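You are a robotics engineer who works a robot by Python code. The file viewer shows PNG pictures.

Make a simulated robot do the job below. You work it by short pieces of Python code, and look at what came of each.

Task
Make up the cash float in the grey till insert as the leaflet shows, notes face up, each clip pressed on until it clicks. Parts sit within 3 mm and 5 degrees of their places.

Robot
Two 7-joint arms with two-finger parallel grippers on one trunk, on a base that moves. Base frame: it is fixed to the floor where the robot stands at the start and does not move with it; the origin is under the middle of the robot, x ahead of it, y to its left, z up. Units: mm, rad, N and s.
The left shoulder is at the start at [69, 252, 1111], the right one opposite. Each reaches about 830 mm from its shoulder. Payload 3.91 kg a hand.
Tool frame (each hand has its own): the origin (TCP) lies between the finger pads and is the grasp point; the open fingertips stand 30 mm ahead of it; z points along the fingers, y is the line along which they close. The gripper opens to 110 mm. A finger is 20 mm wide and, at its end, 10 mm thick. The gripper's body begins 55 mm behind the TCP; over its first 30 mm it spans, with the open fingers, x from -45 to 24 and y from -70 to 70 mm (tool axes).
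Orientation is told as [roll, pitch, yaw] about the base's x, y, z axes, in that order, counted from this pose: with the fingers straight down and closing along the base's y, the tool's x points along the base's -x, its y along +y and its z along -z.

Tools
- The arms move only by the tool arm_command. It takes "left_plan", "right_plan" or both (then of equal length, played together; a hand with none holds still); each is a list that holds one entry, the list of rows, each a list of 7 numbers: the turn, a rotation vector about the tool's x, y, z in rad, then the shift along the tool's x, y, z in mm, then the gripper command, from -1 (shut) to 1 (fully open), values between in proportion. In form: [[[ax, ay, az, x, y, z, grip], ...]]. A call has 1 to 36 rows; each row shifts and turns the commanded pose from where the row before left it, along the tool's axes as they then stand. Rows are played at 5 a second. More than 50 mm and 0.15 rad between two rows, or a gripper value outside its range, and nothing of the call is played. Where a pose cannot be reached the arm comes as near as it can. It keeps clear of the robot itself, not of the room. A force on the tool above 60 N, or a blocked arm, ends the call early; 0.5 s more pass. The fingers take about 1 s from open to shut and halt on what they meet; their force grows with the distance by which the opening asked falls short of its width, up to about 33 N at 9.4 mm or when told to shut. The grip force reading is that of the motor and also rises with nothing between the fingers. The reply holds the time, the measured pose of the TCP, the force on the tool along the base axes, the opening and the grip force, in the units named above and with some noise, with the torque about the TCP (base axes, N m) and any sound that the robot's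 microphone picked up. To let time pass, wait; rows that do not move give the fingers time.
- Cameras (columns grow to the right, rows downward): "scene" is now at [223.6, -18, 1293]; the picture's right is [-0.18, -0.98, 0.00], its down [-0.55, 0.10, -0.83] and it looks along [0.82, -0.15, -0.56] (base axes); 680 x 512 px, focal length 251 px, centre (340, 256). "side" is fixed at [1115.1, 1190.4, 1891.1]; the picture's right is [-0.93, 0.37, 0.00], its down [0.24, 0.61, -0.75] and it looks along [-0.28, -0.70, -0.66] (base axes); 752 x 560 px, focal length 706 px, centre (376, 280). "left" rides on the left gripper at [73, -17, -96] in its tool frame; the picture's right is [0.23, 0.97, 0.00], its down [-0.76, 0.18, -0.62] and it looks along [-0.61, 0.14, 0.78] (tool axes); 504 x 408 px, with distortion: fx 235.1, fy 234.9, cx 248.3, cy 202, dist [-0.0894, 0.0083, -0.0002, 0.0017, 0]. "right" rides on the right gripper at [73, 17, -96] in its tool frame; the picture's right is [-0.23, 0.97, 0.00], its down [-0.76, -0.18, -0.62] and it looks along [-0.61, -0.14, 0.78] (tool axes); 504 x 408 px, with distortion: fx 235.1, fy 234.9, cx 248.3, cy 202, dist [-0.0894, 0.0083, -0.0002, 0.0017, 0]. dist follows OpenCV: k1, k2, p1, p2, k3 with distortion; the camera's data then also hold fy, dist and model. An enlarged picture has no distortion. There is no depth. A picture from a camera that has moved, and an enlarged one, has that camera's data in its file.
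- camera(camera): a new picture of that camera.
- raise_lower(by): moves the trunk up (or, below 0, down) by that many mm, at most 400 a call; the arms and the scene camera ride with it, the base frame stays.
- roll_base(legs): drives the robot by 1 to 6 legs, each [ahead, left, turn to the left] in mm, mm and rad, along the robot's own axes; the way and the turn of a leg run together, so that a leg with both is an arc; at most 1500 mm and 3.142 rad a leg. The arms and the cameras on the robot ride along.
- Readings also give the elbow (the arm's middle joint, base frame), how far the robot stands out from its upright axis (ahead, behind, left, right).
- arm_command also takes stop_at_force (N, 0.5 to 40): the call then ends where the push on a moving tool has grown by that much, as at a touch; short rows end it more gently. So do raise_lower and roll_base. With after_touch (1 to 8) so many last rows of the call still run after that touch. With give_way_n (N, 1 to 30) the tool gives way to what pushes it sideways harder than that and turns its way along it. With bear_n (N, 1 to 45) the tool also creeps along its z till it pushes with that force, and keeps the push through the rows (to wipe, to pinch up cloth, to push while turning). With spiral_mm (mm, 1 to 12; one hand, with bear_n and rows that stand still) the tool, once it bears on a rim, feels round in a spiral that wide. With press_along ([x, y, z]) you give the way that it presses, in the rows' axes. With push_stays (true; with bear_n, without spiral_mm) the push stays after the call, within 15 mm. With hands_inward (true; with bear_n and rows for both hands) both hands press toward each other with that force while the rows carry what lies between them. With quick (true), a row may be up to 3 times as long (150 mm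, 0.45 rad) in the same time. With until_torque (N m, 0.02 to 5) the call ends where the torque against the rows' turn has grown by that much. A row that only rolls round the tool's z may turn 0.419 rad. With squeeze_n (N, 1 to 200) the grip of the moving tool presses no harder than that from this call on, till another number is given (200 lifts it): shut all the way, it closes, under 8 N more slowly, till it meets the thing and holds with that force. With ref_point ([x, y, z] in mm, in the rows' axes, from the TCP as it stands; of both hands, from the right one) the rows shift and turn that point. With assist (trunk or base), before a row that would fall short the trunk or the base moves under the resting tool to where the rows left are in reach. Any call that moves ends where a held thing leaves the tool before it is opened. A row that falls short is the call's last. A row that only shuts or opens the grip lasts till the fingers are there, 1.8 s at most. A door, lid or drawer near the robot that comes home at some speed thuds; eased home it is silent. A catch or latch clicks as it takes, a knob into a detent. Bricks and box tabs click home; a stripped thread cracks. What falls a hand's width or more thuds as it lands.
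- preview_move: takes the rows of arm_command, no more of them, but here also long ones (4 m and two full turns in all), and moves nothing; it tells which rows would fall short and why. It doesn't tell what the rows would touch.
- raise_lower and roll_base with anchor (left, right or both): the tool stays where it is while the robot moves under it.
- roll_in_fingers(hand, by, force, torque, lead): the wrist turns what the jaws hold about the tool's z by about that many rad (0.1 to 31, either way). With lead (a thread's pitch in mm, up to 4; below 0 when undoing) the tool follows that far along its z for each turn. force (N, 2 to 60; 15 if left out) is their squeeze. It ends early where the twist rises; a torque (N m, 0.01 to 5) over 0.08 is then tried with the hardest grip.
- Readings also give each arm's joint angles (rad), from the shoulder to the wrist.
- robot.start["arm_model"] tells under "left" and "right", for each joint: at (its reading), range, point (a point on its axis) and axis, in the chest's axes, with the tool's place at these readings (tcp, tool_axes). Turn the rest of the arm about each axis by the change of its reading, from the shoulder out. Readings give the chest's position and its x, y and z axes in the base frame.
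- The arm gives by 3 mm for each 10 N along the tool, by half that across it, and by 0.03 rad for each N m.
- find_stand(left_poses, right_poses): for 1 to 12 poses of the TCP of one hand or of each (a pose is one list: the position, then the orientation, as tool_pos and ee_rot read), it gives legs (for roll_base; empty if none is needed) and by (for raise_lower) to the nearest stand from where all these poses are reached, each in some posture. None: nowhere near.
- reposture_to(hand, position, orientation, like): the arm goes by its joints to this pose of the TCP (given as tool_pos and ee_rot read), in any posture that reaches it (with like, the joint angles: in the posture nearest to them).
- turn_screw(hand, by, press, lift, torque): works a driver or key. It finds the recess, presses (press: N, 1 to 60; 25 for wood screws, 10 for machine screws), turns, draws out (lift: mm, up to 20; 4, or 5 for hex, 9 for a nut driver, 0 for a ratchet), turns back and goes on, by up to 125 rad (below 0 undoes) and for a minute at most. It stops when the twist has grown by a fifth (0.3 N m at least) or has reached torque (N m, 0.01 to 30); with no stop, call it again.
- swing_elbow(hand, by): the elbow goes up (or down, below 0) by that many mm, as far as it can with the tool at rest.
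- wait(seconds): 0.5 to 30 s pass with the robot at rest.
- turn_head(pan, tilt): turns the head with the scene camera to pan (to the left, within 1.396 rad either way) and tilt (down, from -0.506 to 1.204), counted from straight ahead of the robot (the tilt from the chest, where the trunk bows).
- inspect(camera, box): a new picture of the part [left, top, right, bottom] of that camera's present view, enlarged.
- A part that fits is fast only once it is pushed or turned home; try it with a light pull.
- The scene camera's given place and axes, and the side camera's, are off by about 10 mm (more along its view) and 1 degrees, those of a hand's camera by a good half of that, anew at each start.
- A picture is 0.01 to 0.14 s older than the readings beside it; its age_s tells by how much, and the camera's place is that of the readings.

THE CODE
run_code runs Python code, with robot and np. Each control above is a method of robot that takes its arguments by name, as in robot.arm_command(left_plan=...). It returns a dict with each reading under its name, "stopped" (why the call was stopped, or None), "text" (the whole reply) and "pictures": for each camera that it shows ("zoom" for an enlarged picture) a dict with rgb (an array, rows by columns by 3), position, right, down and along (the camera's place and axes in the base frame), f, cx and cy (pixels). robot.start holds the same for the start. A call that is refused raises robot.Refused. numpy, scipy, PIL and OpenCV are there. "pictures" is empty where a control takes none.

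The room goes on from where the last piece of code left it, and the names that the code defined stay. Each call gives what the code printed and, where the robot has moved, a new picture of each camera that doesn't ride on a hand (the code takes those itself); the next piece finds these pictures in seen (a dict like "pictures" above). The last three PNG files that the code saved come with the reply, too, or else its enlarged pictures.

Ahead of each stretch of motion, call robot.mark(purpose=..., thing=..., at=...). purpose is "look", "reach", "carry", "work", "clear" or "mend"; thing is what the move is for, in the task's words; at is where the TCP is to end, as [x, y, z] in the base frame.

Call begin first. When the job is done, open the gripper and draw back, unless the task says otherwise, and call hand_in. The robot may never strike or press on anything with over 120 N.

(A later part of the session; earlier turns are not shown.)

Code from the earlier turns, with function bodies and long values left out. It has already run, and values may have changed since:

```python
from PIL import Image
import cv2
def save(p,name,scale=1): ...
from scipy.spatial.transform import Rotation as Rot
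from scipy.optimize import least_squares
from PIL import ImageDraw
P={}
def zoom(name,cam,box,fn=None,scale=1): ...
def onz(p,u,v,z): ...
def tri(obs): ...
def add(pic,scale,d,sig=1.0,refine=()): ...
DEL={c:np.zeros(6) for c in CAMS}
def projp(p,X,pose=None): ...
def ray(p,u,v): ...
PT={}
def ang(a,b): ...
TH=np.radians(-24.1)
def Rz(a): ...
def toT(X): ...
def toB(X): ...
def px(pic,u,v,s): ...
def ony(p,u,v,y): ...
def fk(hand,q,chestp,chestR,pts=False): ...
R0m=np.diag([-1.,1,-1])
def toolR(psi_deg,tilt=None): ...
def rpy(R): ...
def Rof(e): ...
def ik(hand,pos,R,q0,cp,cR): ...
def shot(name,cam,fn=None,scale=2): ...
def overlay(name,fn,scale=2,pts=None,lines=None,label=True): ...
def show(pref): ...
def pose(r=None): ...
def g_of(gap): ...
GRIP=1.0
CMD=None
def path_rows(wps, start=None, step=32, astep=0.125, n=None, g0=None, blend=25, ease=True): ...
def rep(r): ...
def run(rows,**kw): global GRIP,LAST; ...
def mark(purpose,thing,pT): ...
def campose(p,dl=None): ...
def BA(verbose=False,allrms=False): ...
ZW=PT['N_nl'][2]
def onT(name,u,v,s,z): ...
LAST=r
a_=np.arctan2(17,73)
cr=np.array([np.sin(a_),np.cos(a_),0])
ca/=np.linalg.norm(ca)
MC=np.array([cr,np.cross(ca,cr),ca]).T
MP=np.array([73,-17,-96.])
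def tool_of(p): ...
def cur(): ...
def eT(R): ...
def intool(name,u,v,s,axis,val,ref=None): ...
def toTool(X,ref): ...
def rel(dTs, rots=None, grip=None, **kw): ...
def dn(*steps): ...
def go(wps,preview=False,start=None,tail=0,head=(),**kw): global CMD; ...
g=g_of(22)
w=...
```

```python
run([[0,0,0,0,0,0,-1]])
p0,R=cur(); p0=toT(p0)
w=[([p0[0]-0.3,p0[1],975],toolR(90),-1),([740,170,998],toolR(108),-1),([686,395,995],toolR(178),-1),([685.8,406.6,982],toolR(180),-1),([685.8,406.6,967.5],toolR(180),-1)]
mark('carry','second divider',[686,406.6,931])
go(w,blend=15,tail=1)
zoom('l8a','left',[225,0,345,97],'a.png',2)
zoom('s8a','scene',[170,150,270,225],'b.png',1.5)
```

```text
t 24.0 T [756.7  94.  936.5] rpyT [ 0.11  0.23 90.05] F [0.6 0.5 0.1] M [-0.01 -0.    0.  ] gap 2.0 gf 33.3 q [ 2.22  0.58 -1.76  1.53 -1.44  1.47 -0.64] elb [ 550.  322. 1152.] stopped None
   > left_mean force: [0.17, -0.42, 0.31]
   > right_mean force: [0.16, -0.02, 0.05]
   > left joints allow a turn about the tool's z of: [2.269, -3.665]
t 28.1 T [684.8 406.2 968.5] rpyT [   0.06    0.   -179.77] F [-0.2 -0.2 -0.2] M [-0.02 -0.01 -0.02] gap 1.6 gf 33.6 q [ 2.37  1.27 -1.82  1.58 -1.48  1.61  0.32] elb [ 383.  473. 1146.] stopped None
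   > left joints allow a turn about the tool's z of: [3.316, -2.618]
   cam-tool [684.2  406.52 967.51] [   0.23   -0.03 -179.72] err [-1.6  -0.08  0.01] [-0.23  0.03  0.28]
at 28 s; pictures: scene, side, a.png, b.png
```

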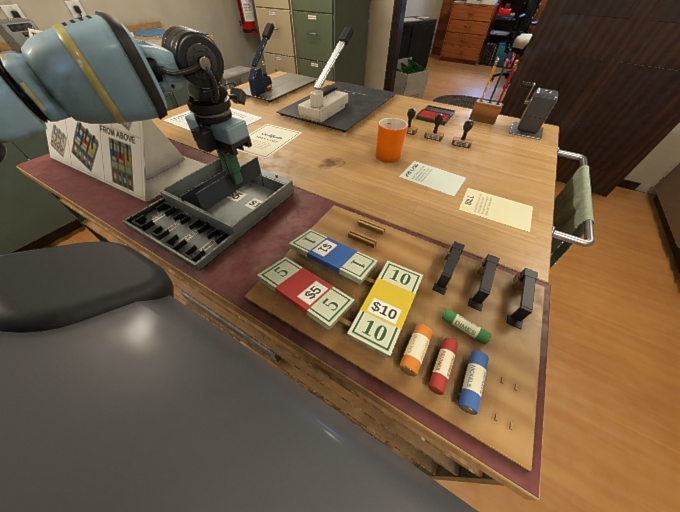

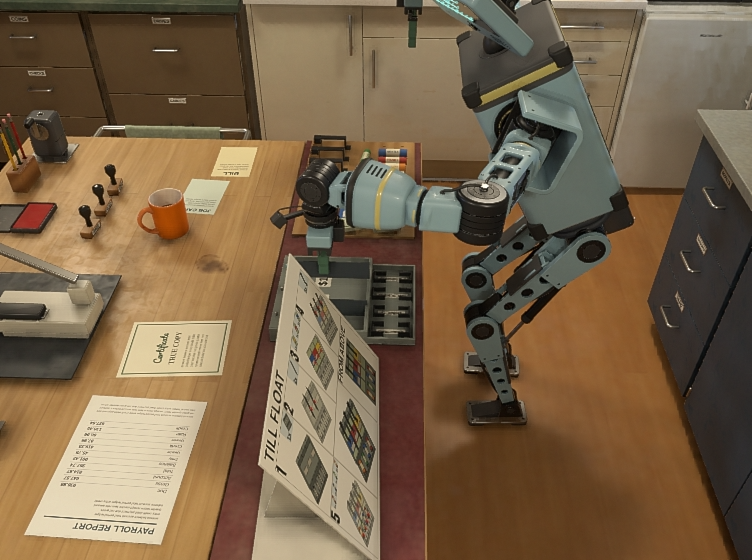

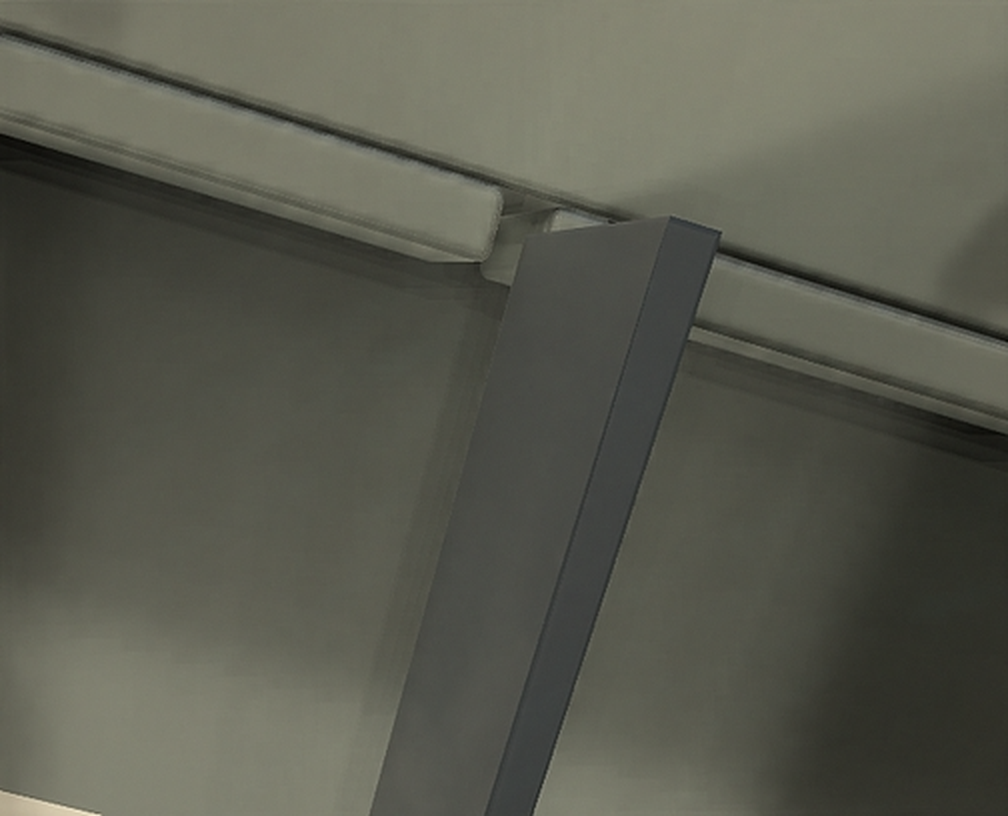

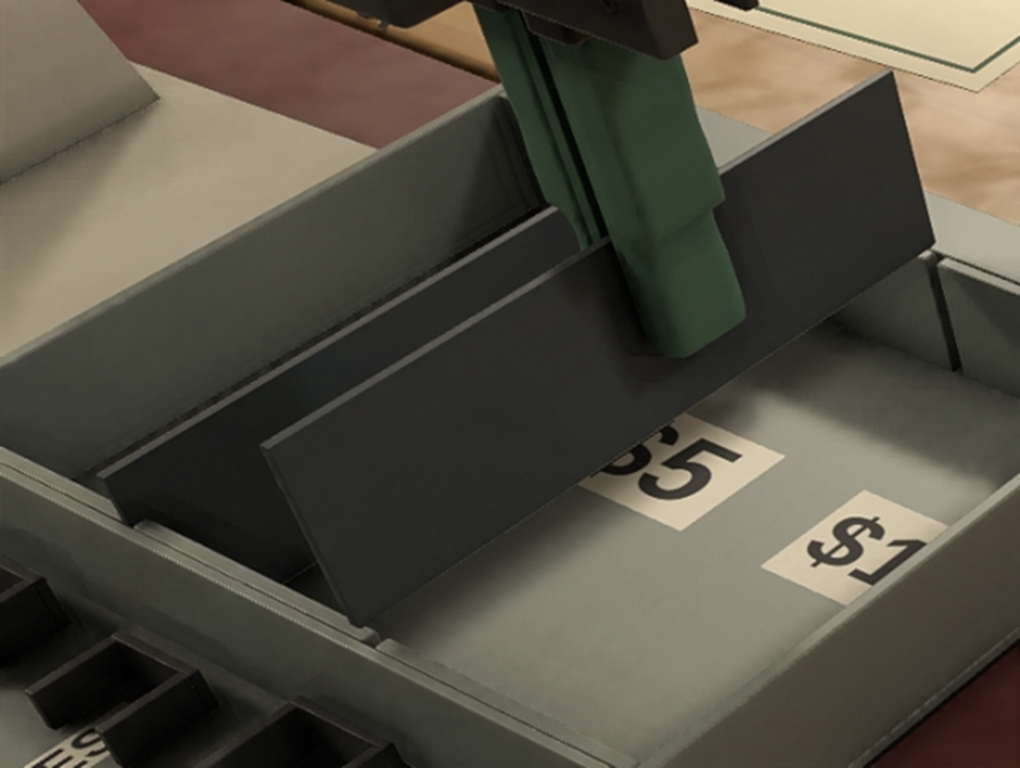

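```python
for pr in [[px('l8a',668,215,2),px('s8a',885,70,1.5)],[px('l8a',721,232,2),px('s8a',892,73,1.5)],[px('l8a',524,239,2),px('s8a',928,241,1.5)]]:
    x=tri(pr); print(toT(x[0]).round(2),toTool(x[0],'l8a'),x[1])
for uv in [(892,73),(269,449),(935,243),(361,626)]: print(intool('s8a',*uv,1.5,1,0.94,'l8a'))
print('slot left edge',onT('l8a',502,197,2,ZW),onT('l8a',489,255,2,ZW),'right',onT('l8a',552,213,2,ZW))
print('bottom edge',onT('l8a',524,239,2,920.2),onT('l8a',372,815,2,920.2))
print('slot near',onT('s8a',374,646,1.5,ZW),onT('s8a',385,639,1.5,ZW),'far',onT('s8a',941,263,1.5,ZW))
```

```text
[759.37 407.82 962.  ] [75.18 -0.95  5.46] [0.3, 0.3]
[759.22 405.45 962.  ] [75.02  1.41  5.47] [0.2, 0.2]
[758.91 407.62 919.2 ] [74.74 -0.92 48.26] [0.3, 0.3]
[75.78  0.94  5.84]
[-93.45   0.94   3.73]
[75.5   0.94 48.54]
[-93.26   0.94  46.43]
slot left edge [760.48 409.33 915.09] [757.5  409.18 915.09] right [760.47 405.92 915.09]
bottom edge [758.6  407.95 920.2 ] [723.95 407.59 920.2 ]
slot near [591.74 405.58 915.09] [594.39 405.43 915.09] far [758.1  403.6  915.09]
at 28 s; pictures: none, as the robot has not moved
```

```python
def gray(name): return cv2.cvtColor(np.asarray(P[name]['rgb']).astype(np.uint8),cv2.COLOR_RGB2GRAY).astype(float)
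from scipy.ndimage import map_coordinates,gaussian_filter
def edge(name,a,b,s,w=3,n=40,sign=0,mode='step',img=None):
    G=gaussian_filter(gray(name) if img is None else img,0.7); a=(np.array(a,float)+.5)/s-.5; b=(np.array(b,float)+.5)/s-.5
    t=(b-a)/np.linalg.norm(b-a); nn=np.array([-t[1],t[0]]); o=np.arange(-w,w+.01,.1); pts=[]
    for f in np.linspace(0.03,0.97,n):
        c=a+f*(b-a); q=c+o[:,None]*nn; pr=np.mean([map_coordinates(G,[q[:,1]+k*t[1],q[:,0]+k*t[0]],order=3,mode='nearest') for k in(-1,0,1)],0)
        d=np.gradient(pr); d=-pr if mode=='dark' else (np.abs(d) if sign==0 else d*sign); pts.append(q[np.argmax(d)])
    pts=np.array(pts); vx,vy,x0,y0=cv2.fitLine(pts.astype(np.float32),cv2.DIST_HUBER,0.3,0.01,0.01).ravel(); v=np.array([vx,vy]);c=np.array([x0,y0])
    return c+v*((a-c)@v),c+v*((b-c)@v),float(np.median(np.abs((pts-c)@np.array([-vy,vx]))))
def edgeT(name,a,b,s,z,**k):
    e=edge(name,a,b,s,**k); A=toT(onz(P[name],*e[0],z));B=toT(onz(P[name],*e[1],z)); d=B-A
    return A.round(2),B.round(2),round(float((np.degrees(np.arctan2(d[1],d[0]))+45)%90-45),2),round(e[2],2)
print('1 wall',edgeT('l5a',(0,38),(500,188),2,ZW,mode='dark'),edgeT('l5a',(740,264),(1007,346),2,ZW,mode='dark'))
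print('1 top',edgeT('l5a',(736,225),(545,812),2,962.6),'bot',edgeT('l5a',(500,350),(377,812),2,919.4))
print('2 wall',edgeT('l8a',(0,30),(490,181),2,ZW,mode='dark'),edgeT('l8a',(740,256),(1007,337),2,ZW,mode='dark'))
print('2 top',edgeT('l8a',(719,238),(534,812),2,962.0),'bot',edgeT('l8a',(500,335),(373,812),2,919.3))
```

```text
1 wall (array([762.19, 515.77, 915.09]), array([762.14, 483.99, 915.09]), -0.09, 0.03) (array([762.12, 467.68, 915.09]), array([762.07, 448.77, 915.09]), -0.13, 0.03)
1 top (array([760.6 , 479.65, 962.6 ]), array([737.06, 479.77, 962.6 ]), -0.3, 0.29) bot (array([754.38, 482.06, 919.4 ]), array([726.02, 482.12, 919.4 ]), -0.13, 0.08)
2 wall (array([760.92, 441.93, 915.09]), array([761.06, 410.34, 915.09]), 0.26, 0.06) (array([761.2 , 393.18, 915.09]), array([761.3 , 373.97, 915.09]), 0.31, 0.04)
2 top (array([758.88, 405.53, 962.  ]), array([735.02, 405.43, 962.  ]), 0.22, 0.04) bot (array([753.66, 407.76, 919.3 ]), array([723.98, 407.72, 919.3 ]), 0.07, 0.07)
at 28 s; pictures: none, as the robot has not moved
```

```python
r=rel([[1.1,1.05,-1.2],[0,0,-1.0]],stop_at_force=3)
zoom('l9a','left',[225,0,345,97],'a.png',2)
print('wall',edgeT('l9a',(0,30),(490,181),2,ZW,mode='dark',w=10),'bot',edgeT('l9a',(500,335),(373,812),2,917.1))
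```

```text
t 28.8 T [686.9 405.9 966.4] rpyT [   0.06    0.   -179.77] F [-0.7 -0.1 -0.5] M [ 0.01  0.02 -0.04] gap 1.6 gf 33.0 q [ 2.37  1.26 -1.82  1.58 -1.48  1.6   0.31] elb [ 386.  476. 1145.] stopped None
   > left joints allow a turn about the tool's z of: [3.316, -2.618]
   cam-tool [687.08 406.77 965.84] [   0.11   -0.   -179.8 ] moved [ 2.88  0.26 -1.67]
wall (array([762.83, 442.23, 915.09]), array([762.9 , 410.84, 915.09]), 0.13, 0.0) bot (array([756.57, 407.93, 917.1 ]), array([726.77, 407.93, 917.1 ]), 0.01, 0.05)
at 29 s; pictures: scene, side, a.png
```

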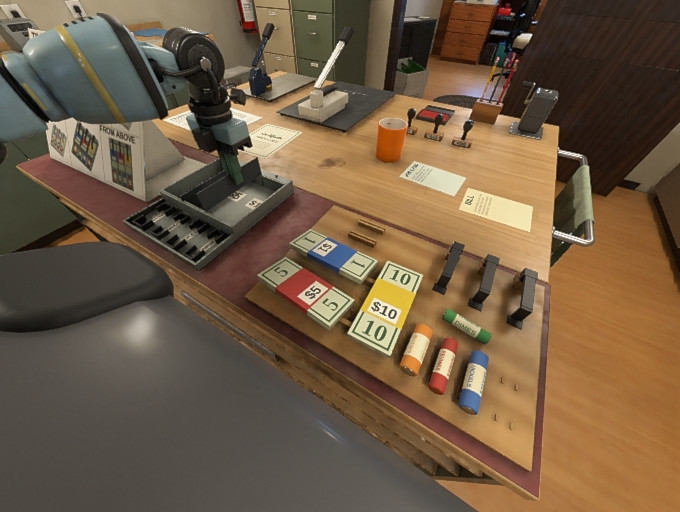

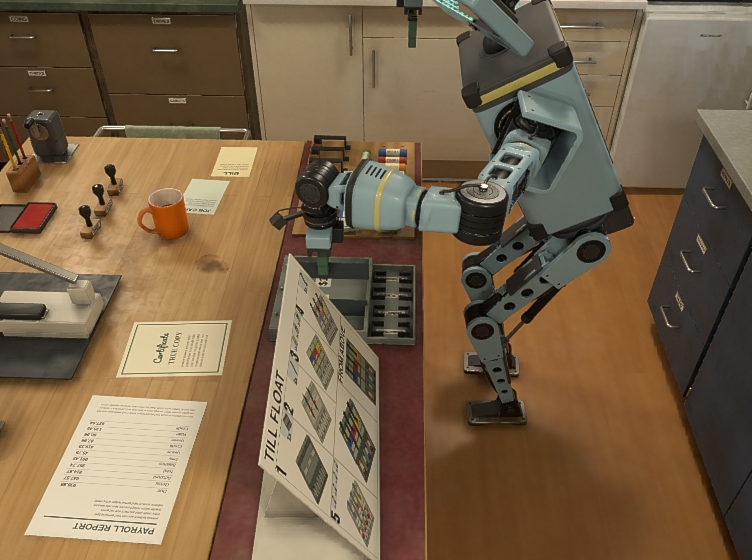

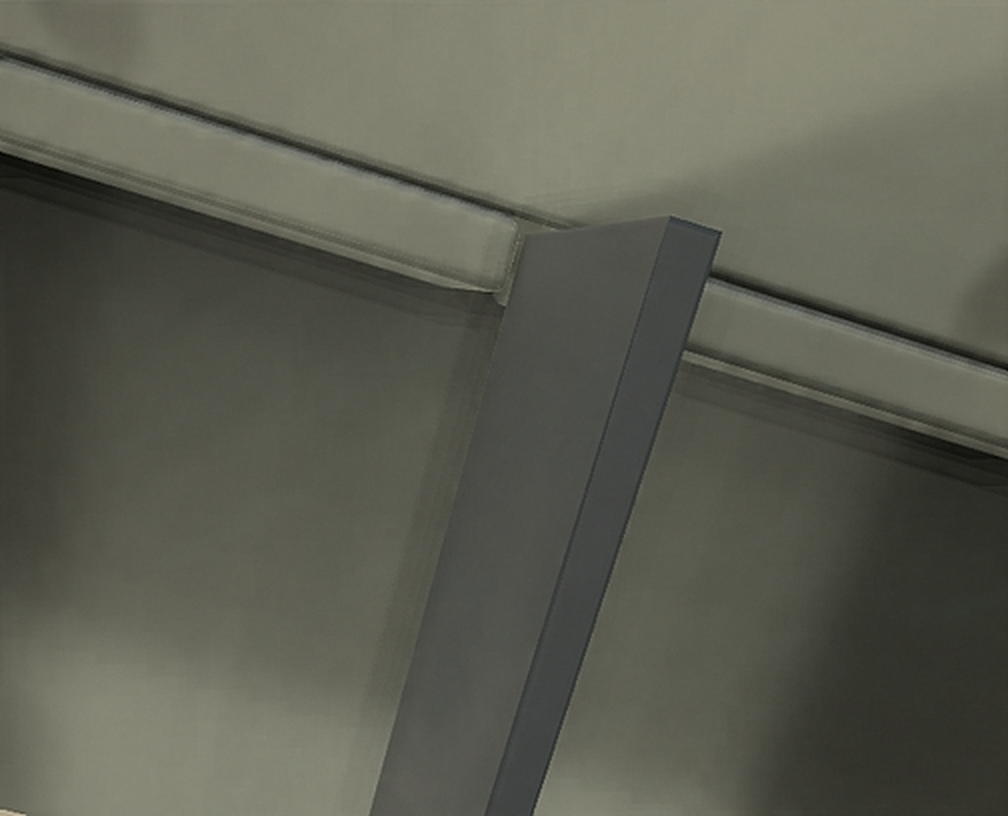

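```python
r=rel(dn(1.2,1.2,1.2,1.2,2,3,4,4,4,4,3,2,1.2,1,0.8),stop_at_force=3)
zoom('s10a','scene',[150,145,300,257],'b.png',1.5)
```

```text
t 32.1 T [685.7 407.1 932.6] rpyT [   0.23    0.06 -179.94] F [-0.8 -1.6 -0.3] M [-0.02 -0.02 -0.06] gap 1.6 gf 33.1 q [ 2.29  1.27 -1.84  1.58 -1.5   1.51  0.31] elb [ 385.  472. 1140.] stopped None
   > left joints allow a turn about the tool's z of: [3.316, -2.618]
   cam-tool [686.7  406.08 932.46] [   0.23    0.   -179.96] moved [ -0.38  -0.69 -33.37]
at 32 s; pictures: scene, side, b.png
```

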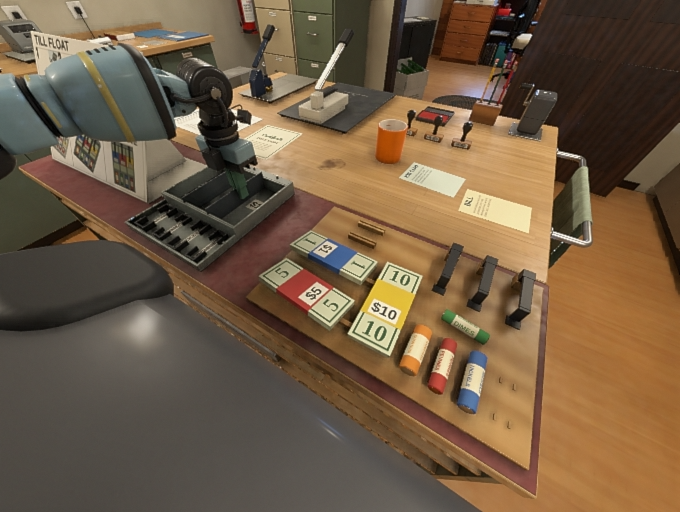

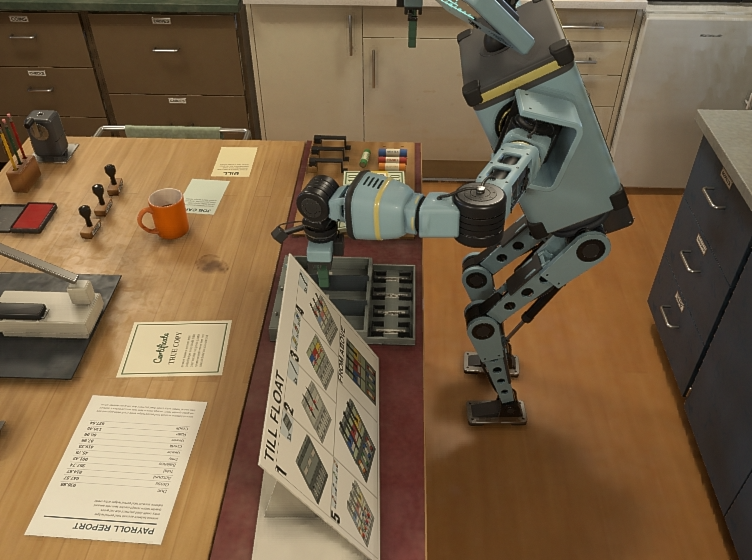

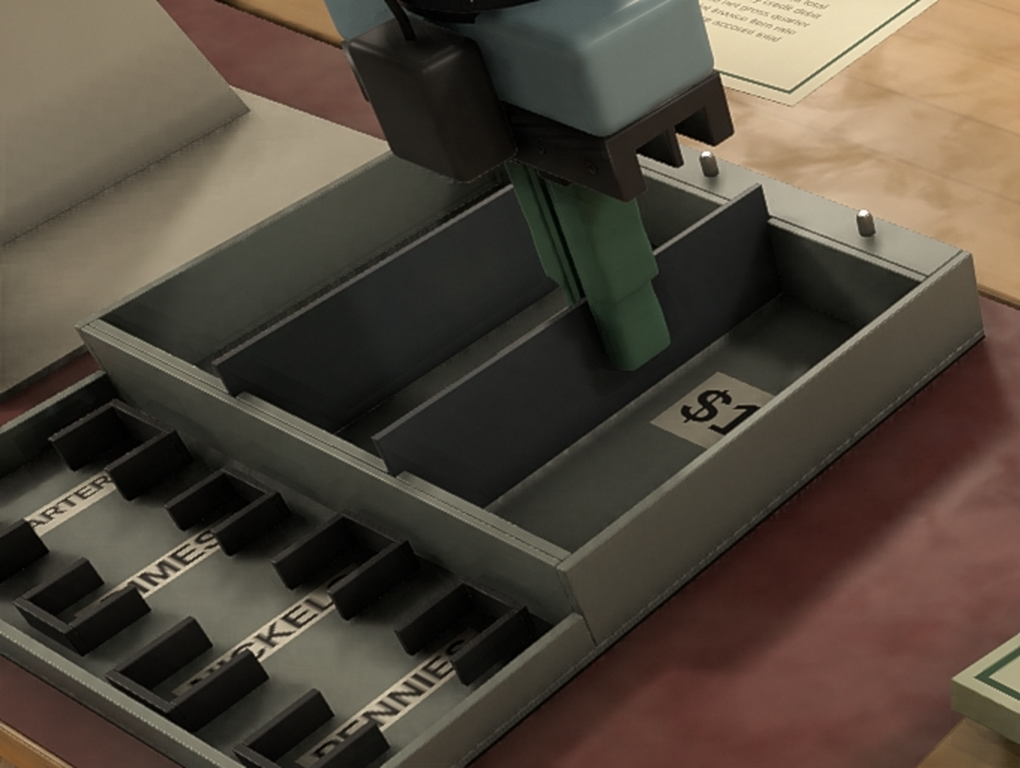

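```python
EST=[toB([686,406.8,932.5]),toolR(180.1,tilt=np.radians([-0.15,0,0]))]
def meas(r):
    p1,R1=pose(r); p2,R2=cur(); return (p1+p2)/2, Rot.from_matrix([R1,R2]).mean().as_matrix()
def run(rows,gain=0.3,**kw):
    global LAST,GRIP
    r=robot.arm_command(left_plan=[rows],**kw); LAST=r; GRIP=rows[-1][6]; rep(r)
    p,R=EST
    for w in rows: p=p+R@np.array(w[3:6]); R=R@Rot.from_rotvec(w[:3]).as_matrix()
    pm,Rm=meas(r); dp=pm-p; dr=Rot.from_matrix(Rm@R.T).as_rotvec()
    if r['stopped'] or np.linalg.norm(dp)>3 or 'bear_n' in kw: gain=1
    EST[0]=p+gain*dp; EST[1]=Rot.from_rotvec(gain*dr).as_matrix()@R
    print('   meas-cmd',toT(dp).round(2),np.degrees(toT(dr)).round(2),'EST',toT(EST[0]).round(2),eT(EST[1])); return r
def go(wps,preview=False,tail=0,head=(),**kw):
    pk={k:kw.pop(k) for k in ('step','astep','n','blend','ease','g0') if k in kw}
    if head: pk['g0']=head[-1]
    rows,end=path_rows(wps,start=tuple(EST),**pk); rows=[[0,0,0,0,0,0,float(g)] for g in head]+rows+[[0,0,0,0,0,0,rows[-1][6]]]*tail
    t=robot.preview_move(left_plan=[rows])['text']
    if preview or 'every row is in reach' not in t: print(len(rows),'NOT MOVED:',t); return None
    return run(rows,**kw)
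def rel(dTs,rots=None,grip=None,**kw):
    R=EST[1]; rows=[]
    for i,d in enumerate(dTs):
        rv=np.zeros(3) if rots is None or i>=len(rots) else R.T@toB(np.radians(rots[i]))
        g=GRIP if grip is None else (grip[i] if hasattr(grip,'__len__') else grip)
        rows.append([*map(float,rv),*map(float,R.T@toB(d)),float(g)]); R=R@Rot.from_rotvec(rv).as_matrix()
    return run(rows,**kw)
def here(): return toT(EST[0])
r=rel(dn(0.7,0.6),stop_at_force=2.5)
mark('clear','second divider',[686,406.8,985])
run([[0,0,0,0,0,0,g_of(22)]])
h=here()
def bundle_frame(c):  # c: far-left, far-right, near-right, near-left as it is to lie
    X=np.array([toT(PT[k]) for k in c]); x=(X[0]+X[1]-X[2]-X[3])/2; y=(X[0]+X[3]-X[1]-X[2])/2
    print('size',np.linalg.norm(x).round(2),np.linalg.norm(y).round(2)); x/=np.linalg.norm(x); y-=x*(x@y); y/=np.linalg.norm(y)
    return X.mean(0),np.array([x,y,np.cross(x,y)]).T
def Rgrasp(F): return Rz(TH)@np.array([F[:,0],-F[:,1],-F[:,2]]).T
cT,FT=bundle_frame(['T_fl','T_fr','T_nr','T_nl']); print(cT,eT(Rgrasp(FT)))
mark('reach','$10 notes',cT+[0,0,24])
go([([h[0],h[1],985],toolR(180),g_of(26)),([612,60,992],toolR(182),g_of(78)),([cT[0],cT[1],972],toolR(182.1),g_of(78))],blend=20)
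shot('l11','left');overlay('l11','a.png',2,label=False)
```

```text
t 33.1 T [685.7 406.3 932. ] rpyT [   0.11    0.06 -179.83] F [-0.1 -0.3  0.1] M [-0.04  0.01 -0.02] gap 1.6 gf 33.7 q [ 2.29  1.27 -1.84  1.58 -1.5   1.51  0.32] elb [ 385.  474. 1137.] stopped stopped in row 2 (left hand): the force on the tool changed by as much as was asked; the commanded pose now lies on the row's line, as far along as the tool got
   > left joints allow a turn about the tool's z of: [3.316, -2.618]
   > stopped in row 2 (left hand): the force on the tool changed by as much as was asked; the commanded pose now lies on the row's line, as far along as the tool got
   meas-cmd [ 0.68 -0.8   0.18] [ 0.03 -0.1   0.08] EST [686.68 406.   931.38] [   0.12    0.1  -179.82]
t 33.7 T [687.  407.1 932.8] rpyT [   0.11    0.06 -179.83] F [-0.3 -0.3 -0.2] M [-0.   -0.02  0.  ] gap 21.4 gf 0.0 q [ 2.29  1.27 -1.84  1.58 -1.5   1.51  0.31] elb [ 383.  473. 1140.] stopped None
   > left_mean force: [-0.22, 0.08, 0.01]
   > right_mean force: [0.21, -0.19, 0.19]
   > left joints allow a turn about the tool's z of: [3.316, -2.618]
   meas-cmd [0.44 1.75 1.63] [-0.    0.06 -0.06] EST [686.81 406.53 931.86] [   0.12    0.08 -179.84]
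size 155.51 65.73
[598.23050642  -2.46676836 907.50216634] [   0.06    0.01 -177.91]
t 37.5 T [596.   -3.4 970.3] rpyT [  -0.29   -0.11 -178.34] F [ 0.1 -0.7  0.6] M [ 0.    0.   -0.01] gap 77.5 gf 0.0 q [ 2.35  0.51 -1.72  2.06 -1.36  1.45  1.55] elb [ 553.  298. 1192.] stopped None
   > left joints allow a turn about the tool's z of: [4.538, -1.745]
   meas-cmd [-2.05 -0.67 -1.5 ] [ 0.26  0.17 -0.42] EST [597.62  -2.67 971.55] [  -0.08   -0.05 -178.02]
at 37 s; pictures: scene, side, a.png
```

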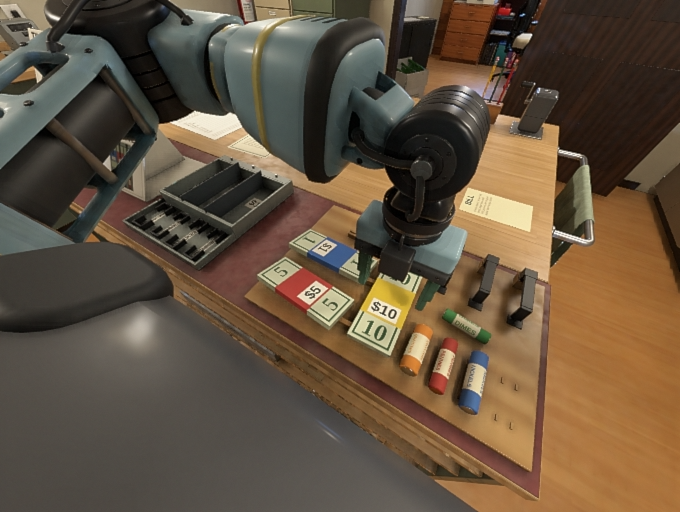

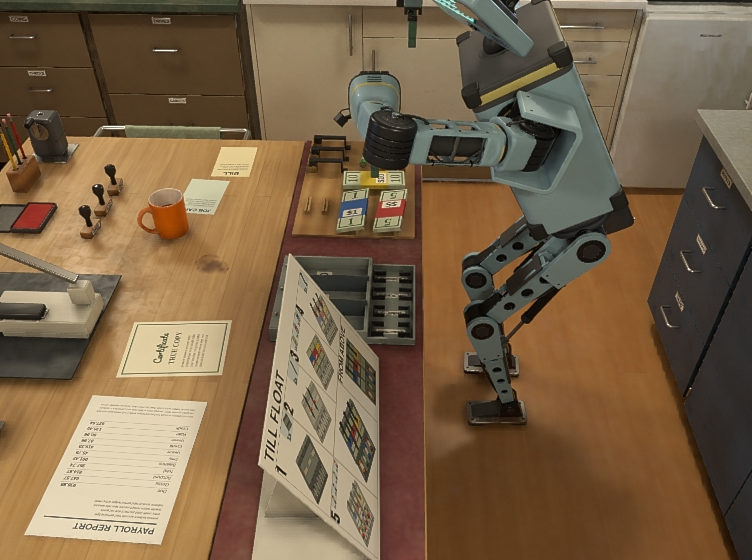

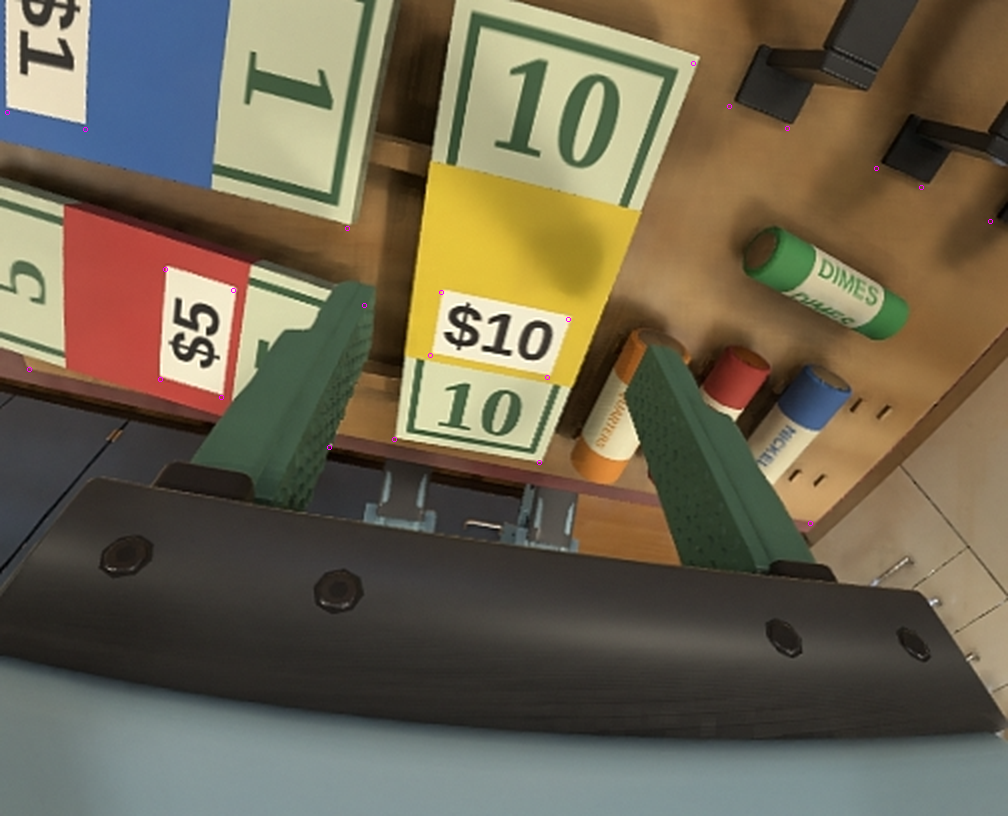

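```python
def rect(x0,x1,y0,y1,z=0): 
    c=[np.array(v,float) for v in [(x0,y0,z),(x1,y0,z),(x1,y1,z),(x0,y1,z)]]; return [(c[i],c[(i+1)%4]) for i in range(4)]
def seg(a,b): return [(np.array(a,float),np.array(b,float))]
def handmask(p):
    im=np.asarray(p['rgb']).astype(np.uint8); H,W=im.shape[:2]; m=np.zeros((H,W),np.uint8)
    if p['cam']!='left' or p.get('dist') is None: return m
    cv2.fillPoly(m,[np.array([(0,295),(44,236),(462,292),(504,360),(504,408),(0,408)])],1)
    g=LAST['left_finger_gap']/2; t0,Rt=tool_of(p)
    for s in(-1,1):
        for (z0,z1,th) in[(30,8,11),(10,-56,21)]:
            c=np.array([[x,s*(g+y),z] for x in(-11,11) for y in(0,th) for z in(z0,z1)]); uv=projp(p,t0+c@Rt.T,campose(p,DEL['left']))
            cv2.fillConvexPoly(m,cv2.convexHull(uv.astype(np.int32)),1)
    return cv2.dilate(m,np.ones((5,5),np.uint8))
def fit(name,segs,c,F,prior=(0.01,0.01,0.01,3,3,3),ws=(6,4,2.5,1.5,1.5),fn=None,sp=3,thr=3,scale=2):
    # object frame (c,F) in table axes, as this picture's camera sees it
    p=P[name]; im=gaussian_filter(np.asarray(p['rgb']).astype(float),(0.6,0.6,0)); H,W=im.shape[:2]; m=handmask(p); cp_=campose(p,DEL[p['cam']])
    A=[];B=[]
    for a,b in segs:
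        L=np.linalg.norm(b-a); n=max(2,int(L/sp))
        for f in (np.arange(n)+.5)/n: A.append(a+f*(b-a));B.append((b-a)/L)
    A=np.array(A);B=np.array(B); x=np.zeros(6); c=np.array(c,float)
    def W3(x,A): return toB(c+F@x[3:]+A@(F@Rot.from_rotvec(x[:3]).as_matrix()).T)
    for w in ws:
        uv=projp(p,W3(x,A),cp_); t=projp(p,W3(x,A+B*.5),cp_)-uv; t/=np.linalg.norm(t,axis=1)[:,None]; nn=np.c_[-t[:,1],t[:,0]]
        cc=(W3(x,A)-cp_[0])@cp_[1]
        ok=(uv[:,0]>3)&(uv[:,0]<W-4)&(uv[:,1]>3)&(uv[:,1]<H-4)&(cc[:,2]>0)&(np.hypot(cc[:,0],cc[:,1])<2*cc[:,2])
        ok[ok]&=m[uv[ok,1].astype(int),uv[ok,0].astype(int)]==0
        o=np.arange(-w,w+.01,.125); q=uv[:,None,:]+o[None,:,None]*nn[:,None,:]
        pr=np.stack([map_coordinates(im[...,k],[q[...,1],q[...,0]],order=3,mode='nearest') for k in range(3)],-1)
        gd=np.linalg.norm(np.gradient(pr,.125,axis=1),axis=2); gw=gd*np.exp(-(o/w)**2*.7); j=gw.argmax(1); I=np.arange(len(j))
        for _ in range(4):
            j=np.clip(j,1,len(o)-2); j=j+(gd[I,j+1]>gd[I,j]).astype(int)-(gd[I,j-1]>gd[I,j]).astype(int)
        j=np.clip(j,0,len(o)-1); ok&=(gd[I,j]>thr)&(j>0)&(j<len(o)-1); tg=q[I,j]
        f=lambda x: np.r_[((projp(p,W3(x,A[ok]),cp_)-tg[ok])*nn[ok]).sum(1)/0.5,x/np.array(prior)]
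        x=least_squares(f,x,loss='cauchy',f_scale=max(.8,w/3),x_scale=[.01]*3+[1]*3).x
    e=f(x)[:-6]*.5; c2=c+F@x[3:]; F2=F@Rot.from_rotvec(x[:3]).as_matrix()
    print('fit',name,'n',ok.sum(),'med',np.median(np.abs(e)).round(2),'out',(np.abs(e)>.7).sum(),'d',x[3:].round(2),np.degrees(x[:3]).round(2))
    if fn:
        I_=Image.fromarray(np.asarray(p['rgb']).astype(np.uint8)).resize((int(W*scale),int(H*scale)),Image.LANCZOS);dr=ImageDraw.Draw(I_)
        for (u,v),k in zip((projp(p,W3(x,A),cp_)+.5)*scale-.5,ok): dr.point((u,v),fill=(255,0,255) if k else (0,255,255)); dr.point((u+1,v),fill=(255,0,255) if k else (0,255,255))
        I_.save(fn)
    return c2,F2
def rel_tool(name,c,F):
    t0,Rt=tool_of(P[name]); return Rt.T@(toB(c)-t0), Rt.T@Rz(TH)@F
def locate(name,cs,Fs,c,F):
    # tool pose in the world, given that the thing seen at (cs,Fs) truly lies at (c,F)
    t,Rr=rel_tool(name,cs,Fs); Rt=Rz(TH)@F@Rr.T; return toB(c)-Rt@t,Rt
print([ (FT.T@(toT(PT[k])-cT)).round(1) for k in ['TL_fl','TL_fr','TL_nr','TL_nl']])
zt=cT[2]
print([(FT.T@(onT('l11',u,v,2,zt)-cT)).round(1) for u,v in [(433,162),(640,211),(570,387),(406,356),(446,287),(573,314),(551,374),(434,351),(698,55),(543,459),(397,437)]])
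print('bottom',onT('l7a',975,408,2,896.5),onT('l3a',724,333,2,896.5),onT('l3a',755,347,2,zt))
x=tri([px('l3a',724,333,2),px('d_notes',479,301,1.5)]);print(toT(x[0]),x[1]); x=tri([px('s1_notes',544,662,1.5),px('d_notes',1013,302,1.5),px('s_notes',714,617,1.5)]);print(toT(x[0]),x[1])
```

```text
[array([-4.8, 22.9,  0.6]), array([ -5. , -23. ,   0.8]), array([-30.8, -23. ,   0.6]), array([-31. ,  22.9,   0.8])]
[array([36.3, 31.8,  0. ]), array([ 36.6, -33.6,  -0. ]), array([-33.8, -33.2,  -0. ]), array([-33.7,  32.1,   0. ]), array([-2.6, 21.6,  0. ]), array([ -2.8, -24.2,  -0. ]), array([-29.5, -24. ,  -0. ]), array([-29.2,  22. ,   0. ]), array([ 80. , -33.1,  -0.1]), array([-74.9, -33.9,  -0. ]), array([-76.3,  31.8,   0. ])]
bottom [673.87  32.65 896.5 ] [673.88  32.28 896.5 ] [674.35  32.17 907.5 ]
[674.67244111  32.41476844 897.1       ] [0.5, 0.5]
[519.36820337  26.70129822 897.        ] [0.3, 0.2, 0.4]
at 37 s; pictures: none, as the robot has not moved
```

```python
def bsegs(L=155.6,Wd=65.8): return rect(-L/2,L/2,-Wd/2,Wd/2)+seg((35,-Wd/2,.3),(35,Wd/2,.3))+seg((-35,-Wd/2,.3),(-35,Wd/2,.3))+rect(-31,-5,-23,23,.6)
cs,Fs=fit('l11',bsegs(),cT+FT@[1.7,-1,0],FT,ws=(3,2,1.5,1.5),fn='a.png')
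pt,Rt=locate('l11',cs,Fs,cT,FT); print(toT(pt).round(2),eT(Rt),'EST',here().round(2),eT(EST[1]),'cam',toT(tool_of(P['l11'])[0]).round(2))
cs2,Fs2=fit('l11',bsegs(156,66),cs,Fs,ws=(2,1.5,1.5)); pt2,Rt2=locate('l11',cs2,Fs2,cT,FT); print(toT(pt2).round(2),eT(Rt2))
zoom('l11f','left',[150,130,350,210],'b.png',2)
```

```text
fit l11 n 223 med 0.13 out 1 d [0.31 0.69 1.01] [-0.16 -0.07 -0.04]
[594.37  -2.79 969.68] [  -0.4    -0.28 -178.25] EST [597.62  -2.67 971.55] [  -0.08   -0.05 -178.02] cam [596.31  -2.86 970.69]
fit l11 n 229 med 0.13 out 0 d [-0.17 -0.06 -0.36] [-0.01  0.03  0.  ]
[594.52  -2.74 970.04] [  -0.4    -0.25 -178.25]
at 37 s; pictures: a.png, b.png
```

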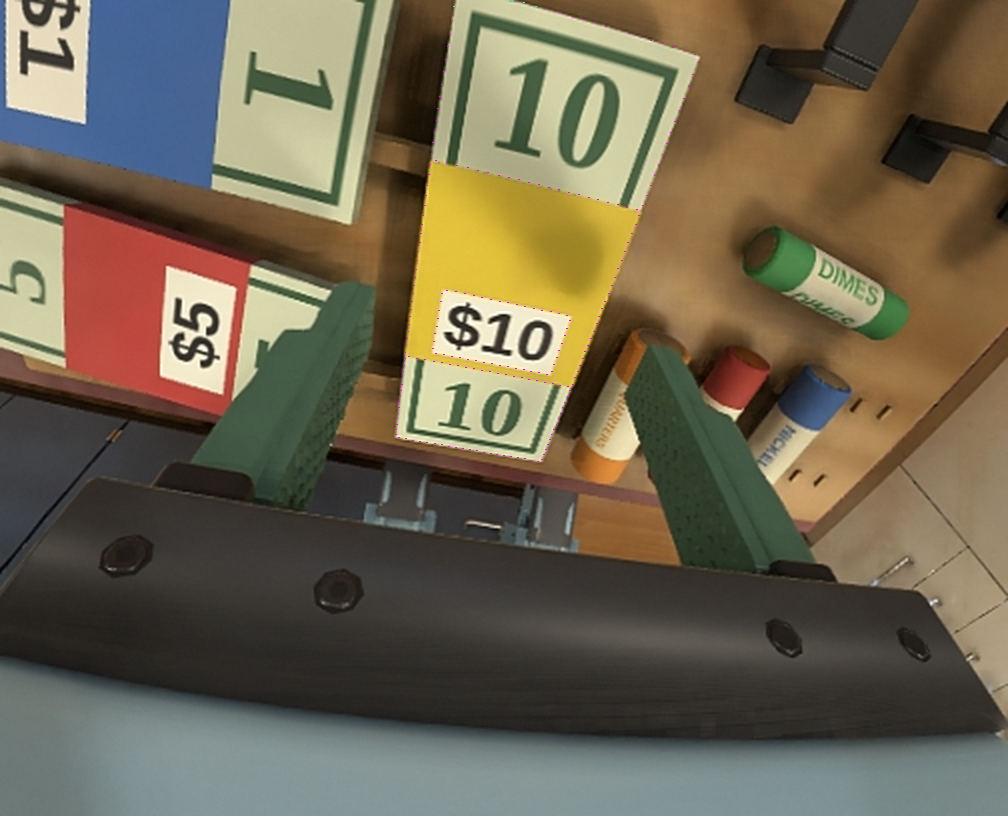

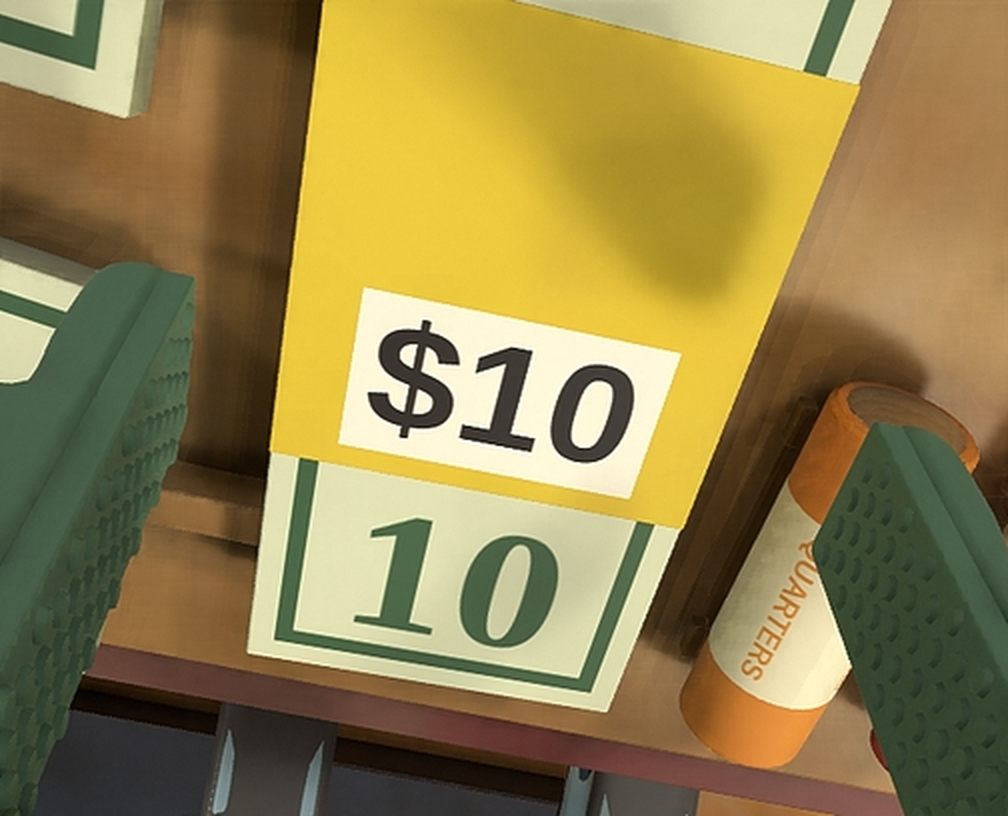

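```python
print('tips',intool('l11f',193,277,2,2,30),intool('l11f',877,423,2,2,30),intool('l11f',813,553,2,2,30),LAST['left_finger_gap'])
EST[0],EST[1]=pt2,Rt2
Rg=Rgrasp(FT); tgt=cT+FT@[0,0,30-6.5]
mark('reach','$10 notes',tgt)
go([(tgt+[0,0,15],Rg,g_of(78)),(tgt,Rg,g_of(77))],step=14,blend=8,tail=1)
shot('l12','left'); t,Rr=None,None
cs,Fs=fit('l12',bsegs(156,66),cT,FT,ws=(6,4,2,1.5,1.5),fn='a.png'); t,Rr=rel_tool('l12',cs,Fs); print('bundle in tool',t.round(2),np.degrees(Rot.from_matrix(Rr@np.diag([1,-1,-1])).as_rotvec()).round(2))
```

```text
tips [ 10.66 -39.96  30.  ] [10.41 39.94 30.  ] [-9.34 40.1  30.  ] 77.5
t 38.8 T [600.9  -1.5 930.6] rpyT [   0.23    0.   -177.88] F [-0.3 -0.  -0.7] M [0.02 0.04 0.03] gap 77.5 gf 0.1 q [ 2.28  0.51 -1.77  2.07 -1.46  1.4   1.57] elb [ 559.  300. 1170.] stopped None
   > left joints allow a turn about the tool's z of: [4.538, -1.396]
   meas-cmd [ 2.74  1.22 -0.43] [-0.17 -0.05  0.05] EST [600.96  -1.22 930.57] [   0.23    0.05 -177.86]
fit l12 n 205 med 0.13 out 3 d [ 2.34  1.19 -0.16] [-0.05  0.01 -0.08]
bundle in tool [-0.56  0.11 23.19] [ 0.12 -0.1   0.14]
at 39 s; pictures: scene, side, a.png
```

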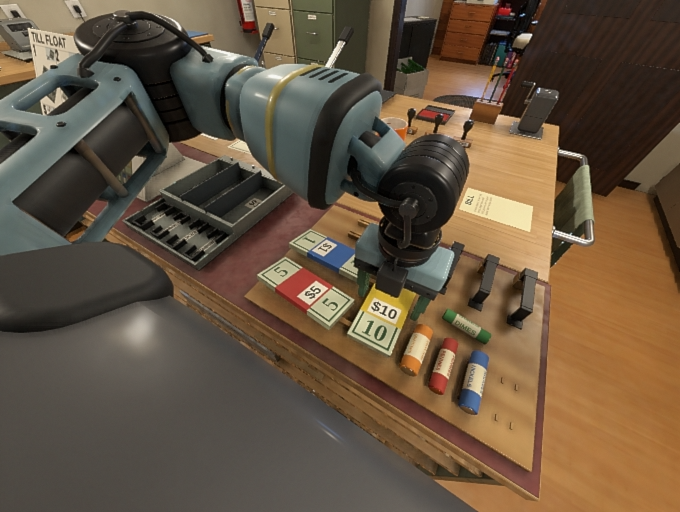

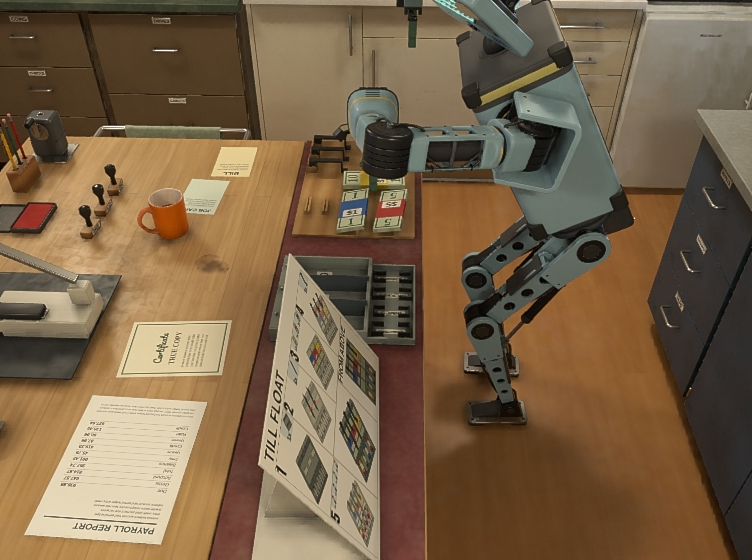

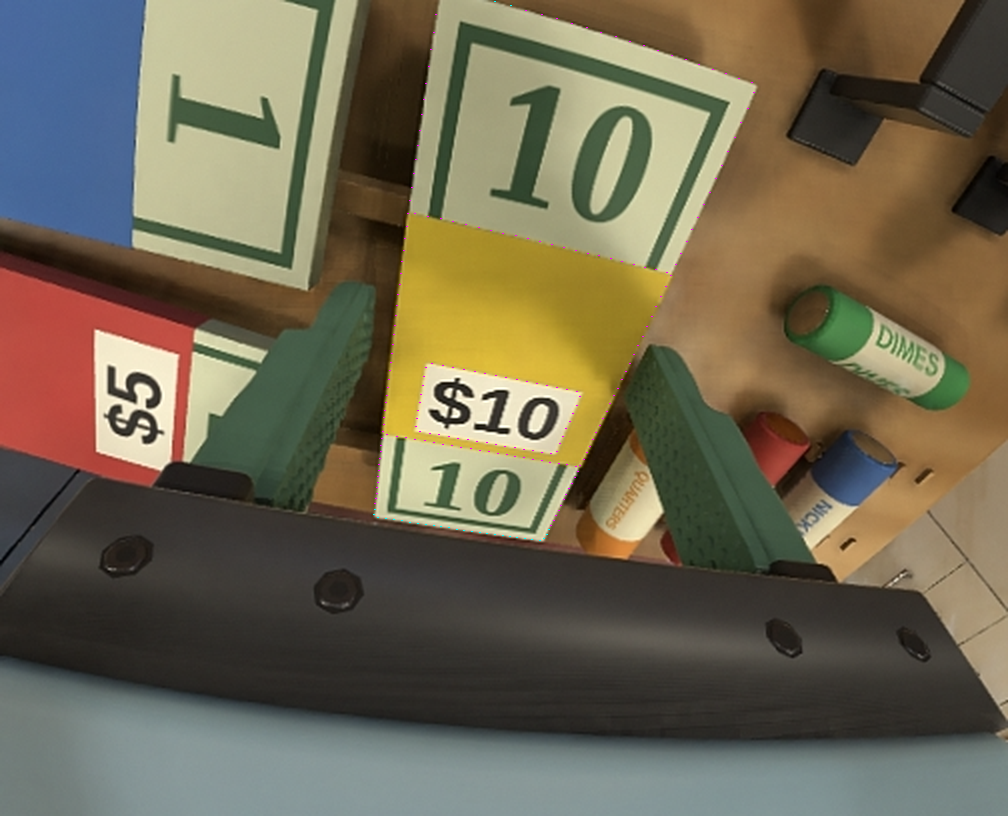

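```python
run([[0,0,0,0,0,0,g_of(45)]])
h=here()
mark('carry','$10 notes',[676.5,369,958])
go([([h[0],h[1],975],EST[1],GRIP),([670,335,985],toolR(180),GRIP),([677,369,975],toolR(180),GRIP)],blend=20,tail=1)
shot('l13','left')
t0,Rt=tool_of(P['l13']); cs,Fs=fit('l13',bsegs(156,66),toT(t0+Rt@t),Rz(TH).T@Rt@Rr,ws=(3,2,1.5,1.5),fn='a.png'); tb,Rb=rel_tool('l13',cs,Fs)
def rv(Rr): return np.degrees(Rot.from_matrix(Rr@np.diag([1,-1,-1])).as_rotvec()).round(2)
print('bundle in tool',tb.round(2),rv(Rb))
```

```text
t 39.4 T [599.8  -0.4 931.9] rpyT [   0.34    0.11 -177.76] F [-0.5  0.1  0.3] M [-0.   -0.04  0.03] gap 65.2 gf 33.3 q [ 2.28  0.52 -1.77  2.07 -1.46  1.4   1.57] elb [ 559.  304. 1171.] stopped None
   > left_mean force: [0.03, -0.21, 0.06]
   > right_mean force: [-0.02, 0.16, -0.13]
   > left joints allow a turn about the tool's z of: [4.538, -1.396]
   meas-cmd [-0.59  0.07  0.66] [-0.05 -0.09  0.08] EST [600.78  -1.2  930.77] [   0.25    0.08 -177.84]
t 43.1 T [675.4 368.2 974.7] rpyT [ -0.17  -0.11 179.94] F [-0.1 -1.  -1.3] M [-0.01 -0.   -0.03] gap 65.2 gf 33.1 q [ 2.4   1.26 -1.8   1.7  -1.46  1.64  0.44] elb [ 386.  473. 1141.] stopped None
   > left joints allow a turn about the tool's z of: [3.316, -2.443]
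   meas-cmd [-0.68 -0.56 -0.48] [ 0.14  0.08 -0.04] EST [676.8  368.83 974.86] [ -0.04  -0.03 179.99]
fit l13 n 180 med 0.13 out 4 d [-0.52  0.47  0.06] [0.12 0.08 0.01]
bundle in tool [-1.08 -0.36 23.12] [ 0.24 -0.18  0.13]
at 43 s; pictures: scene, side, a.png
```

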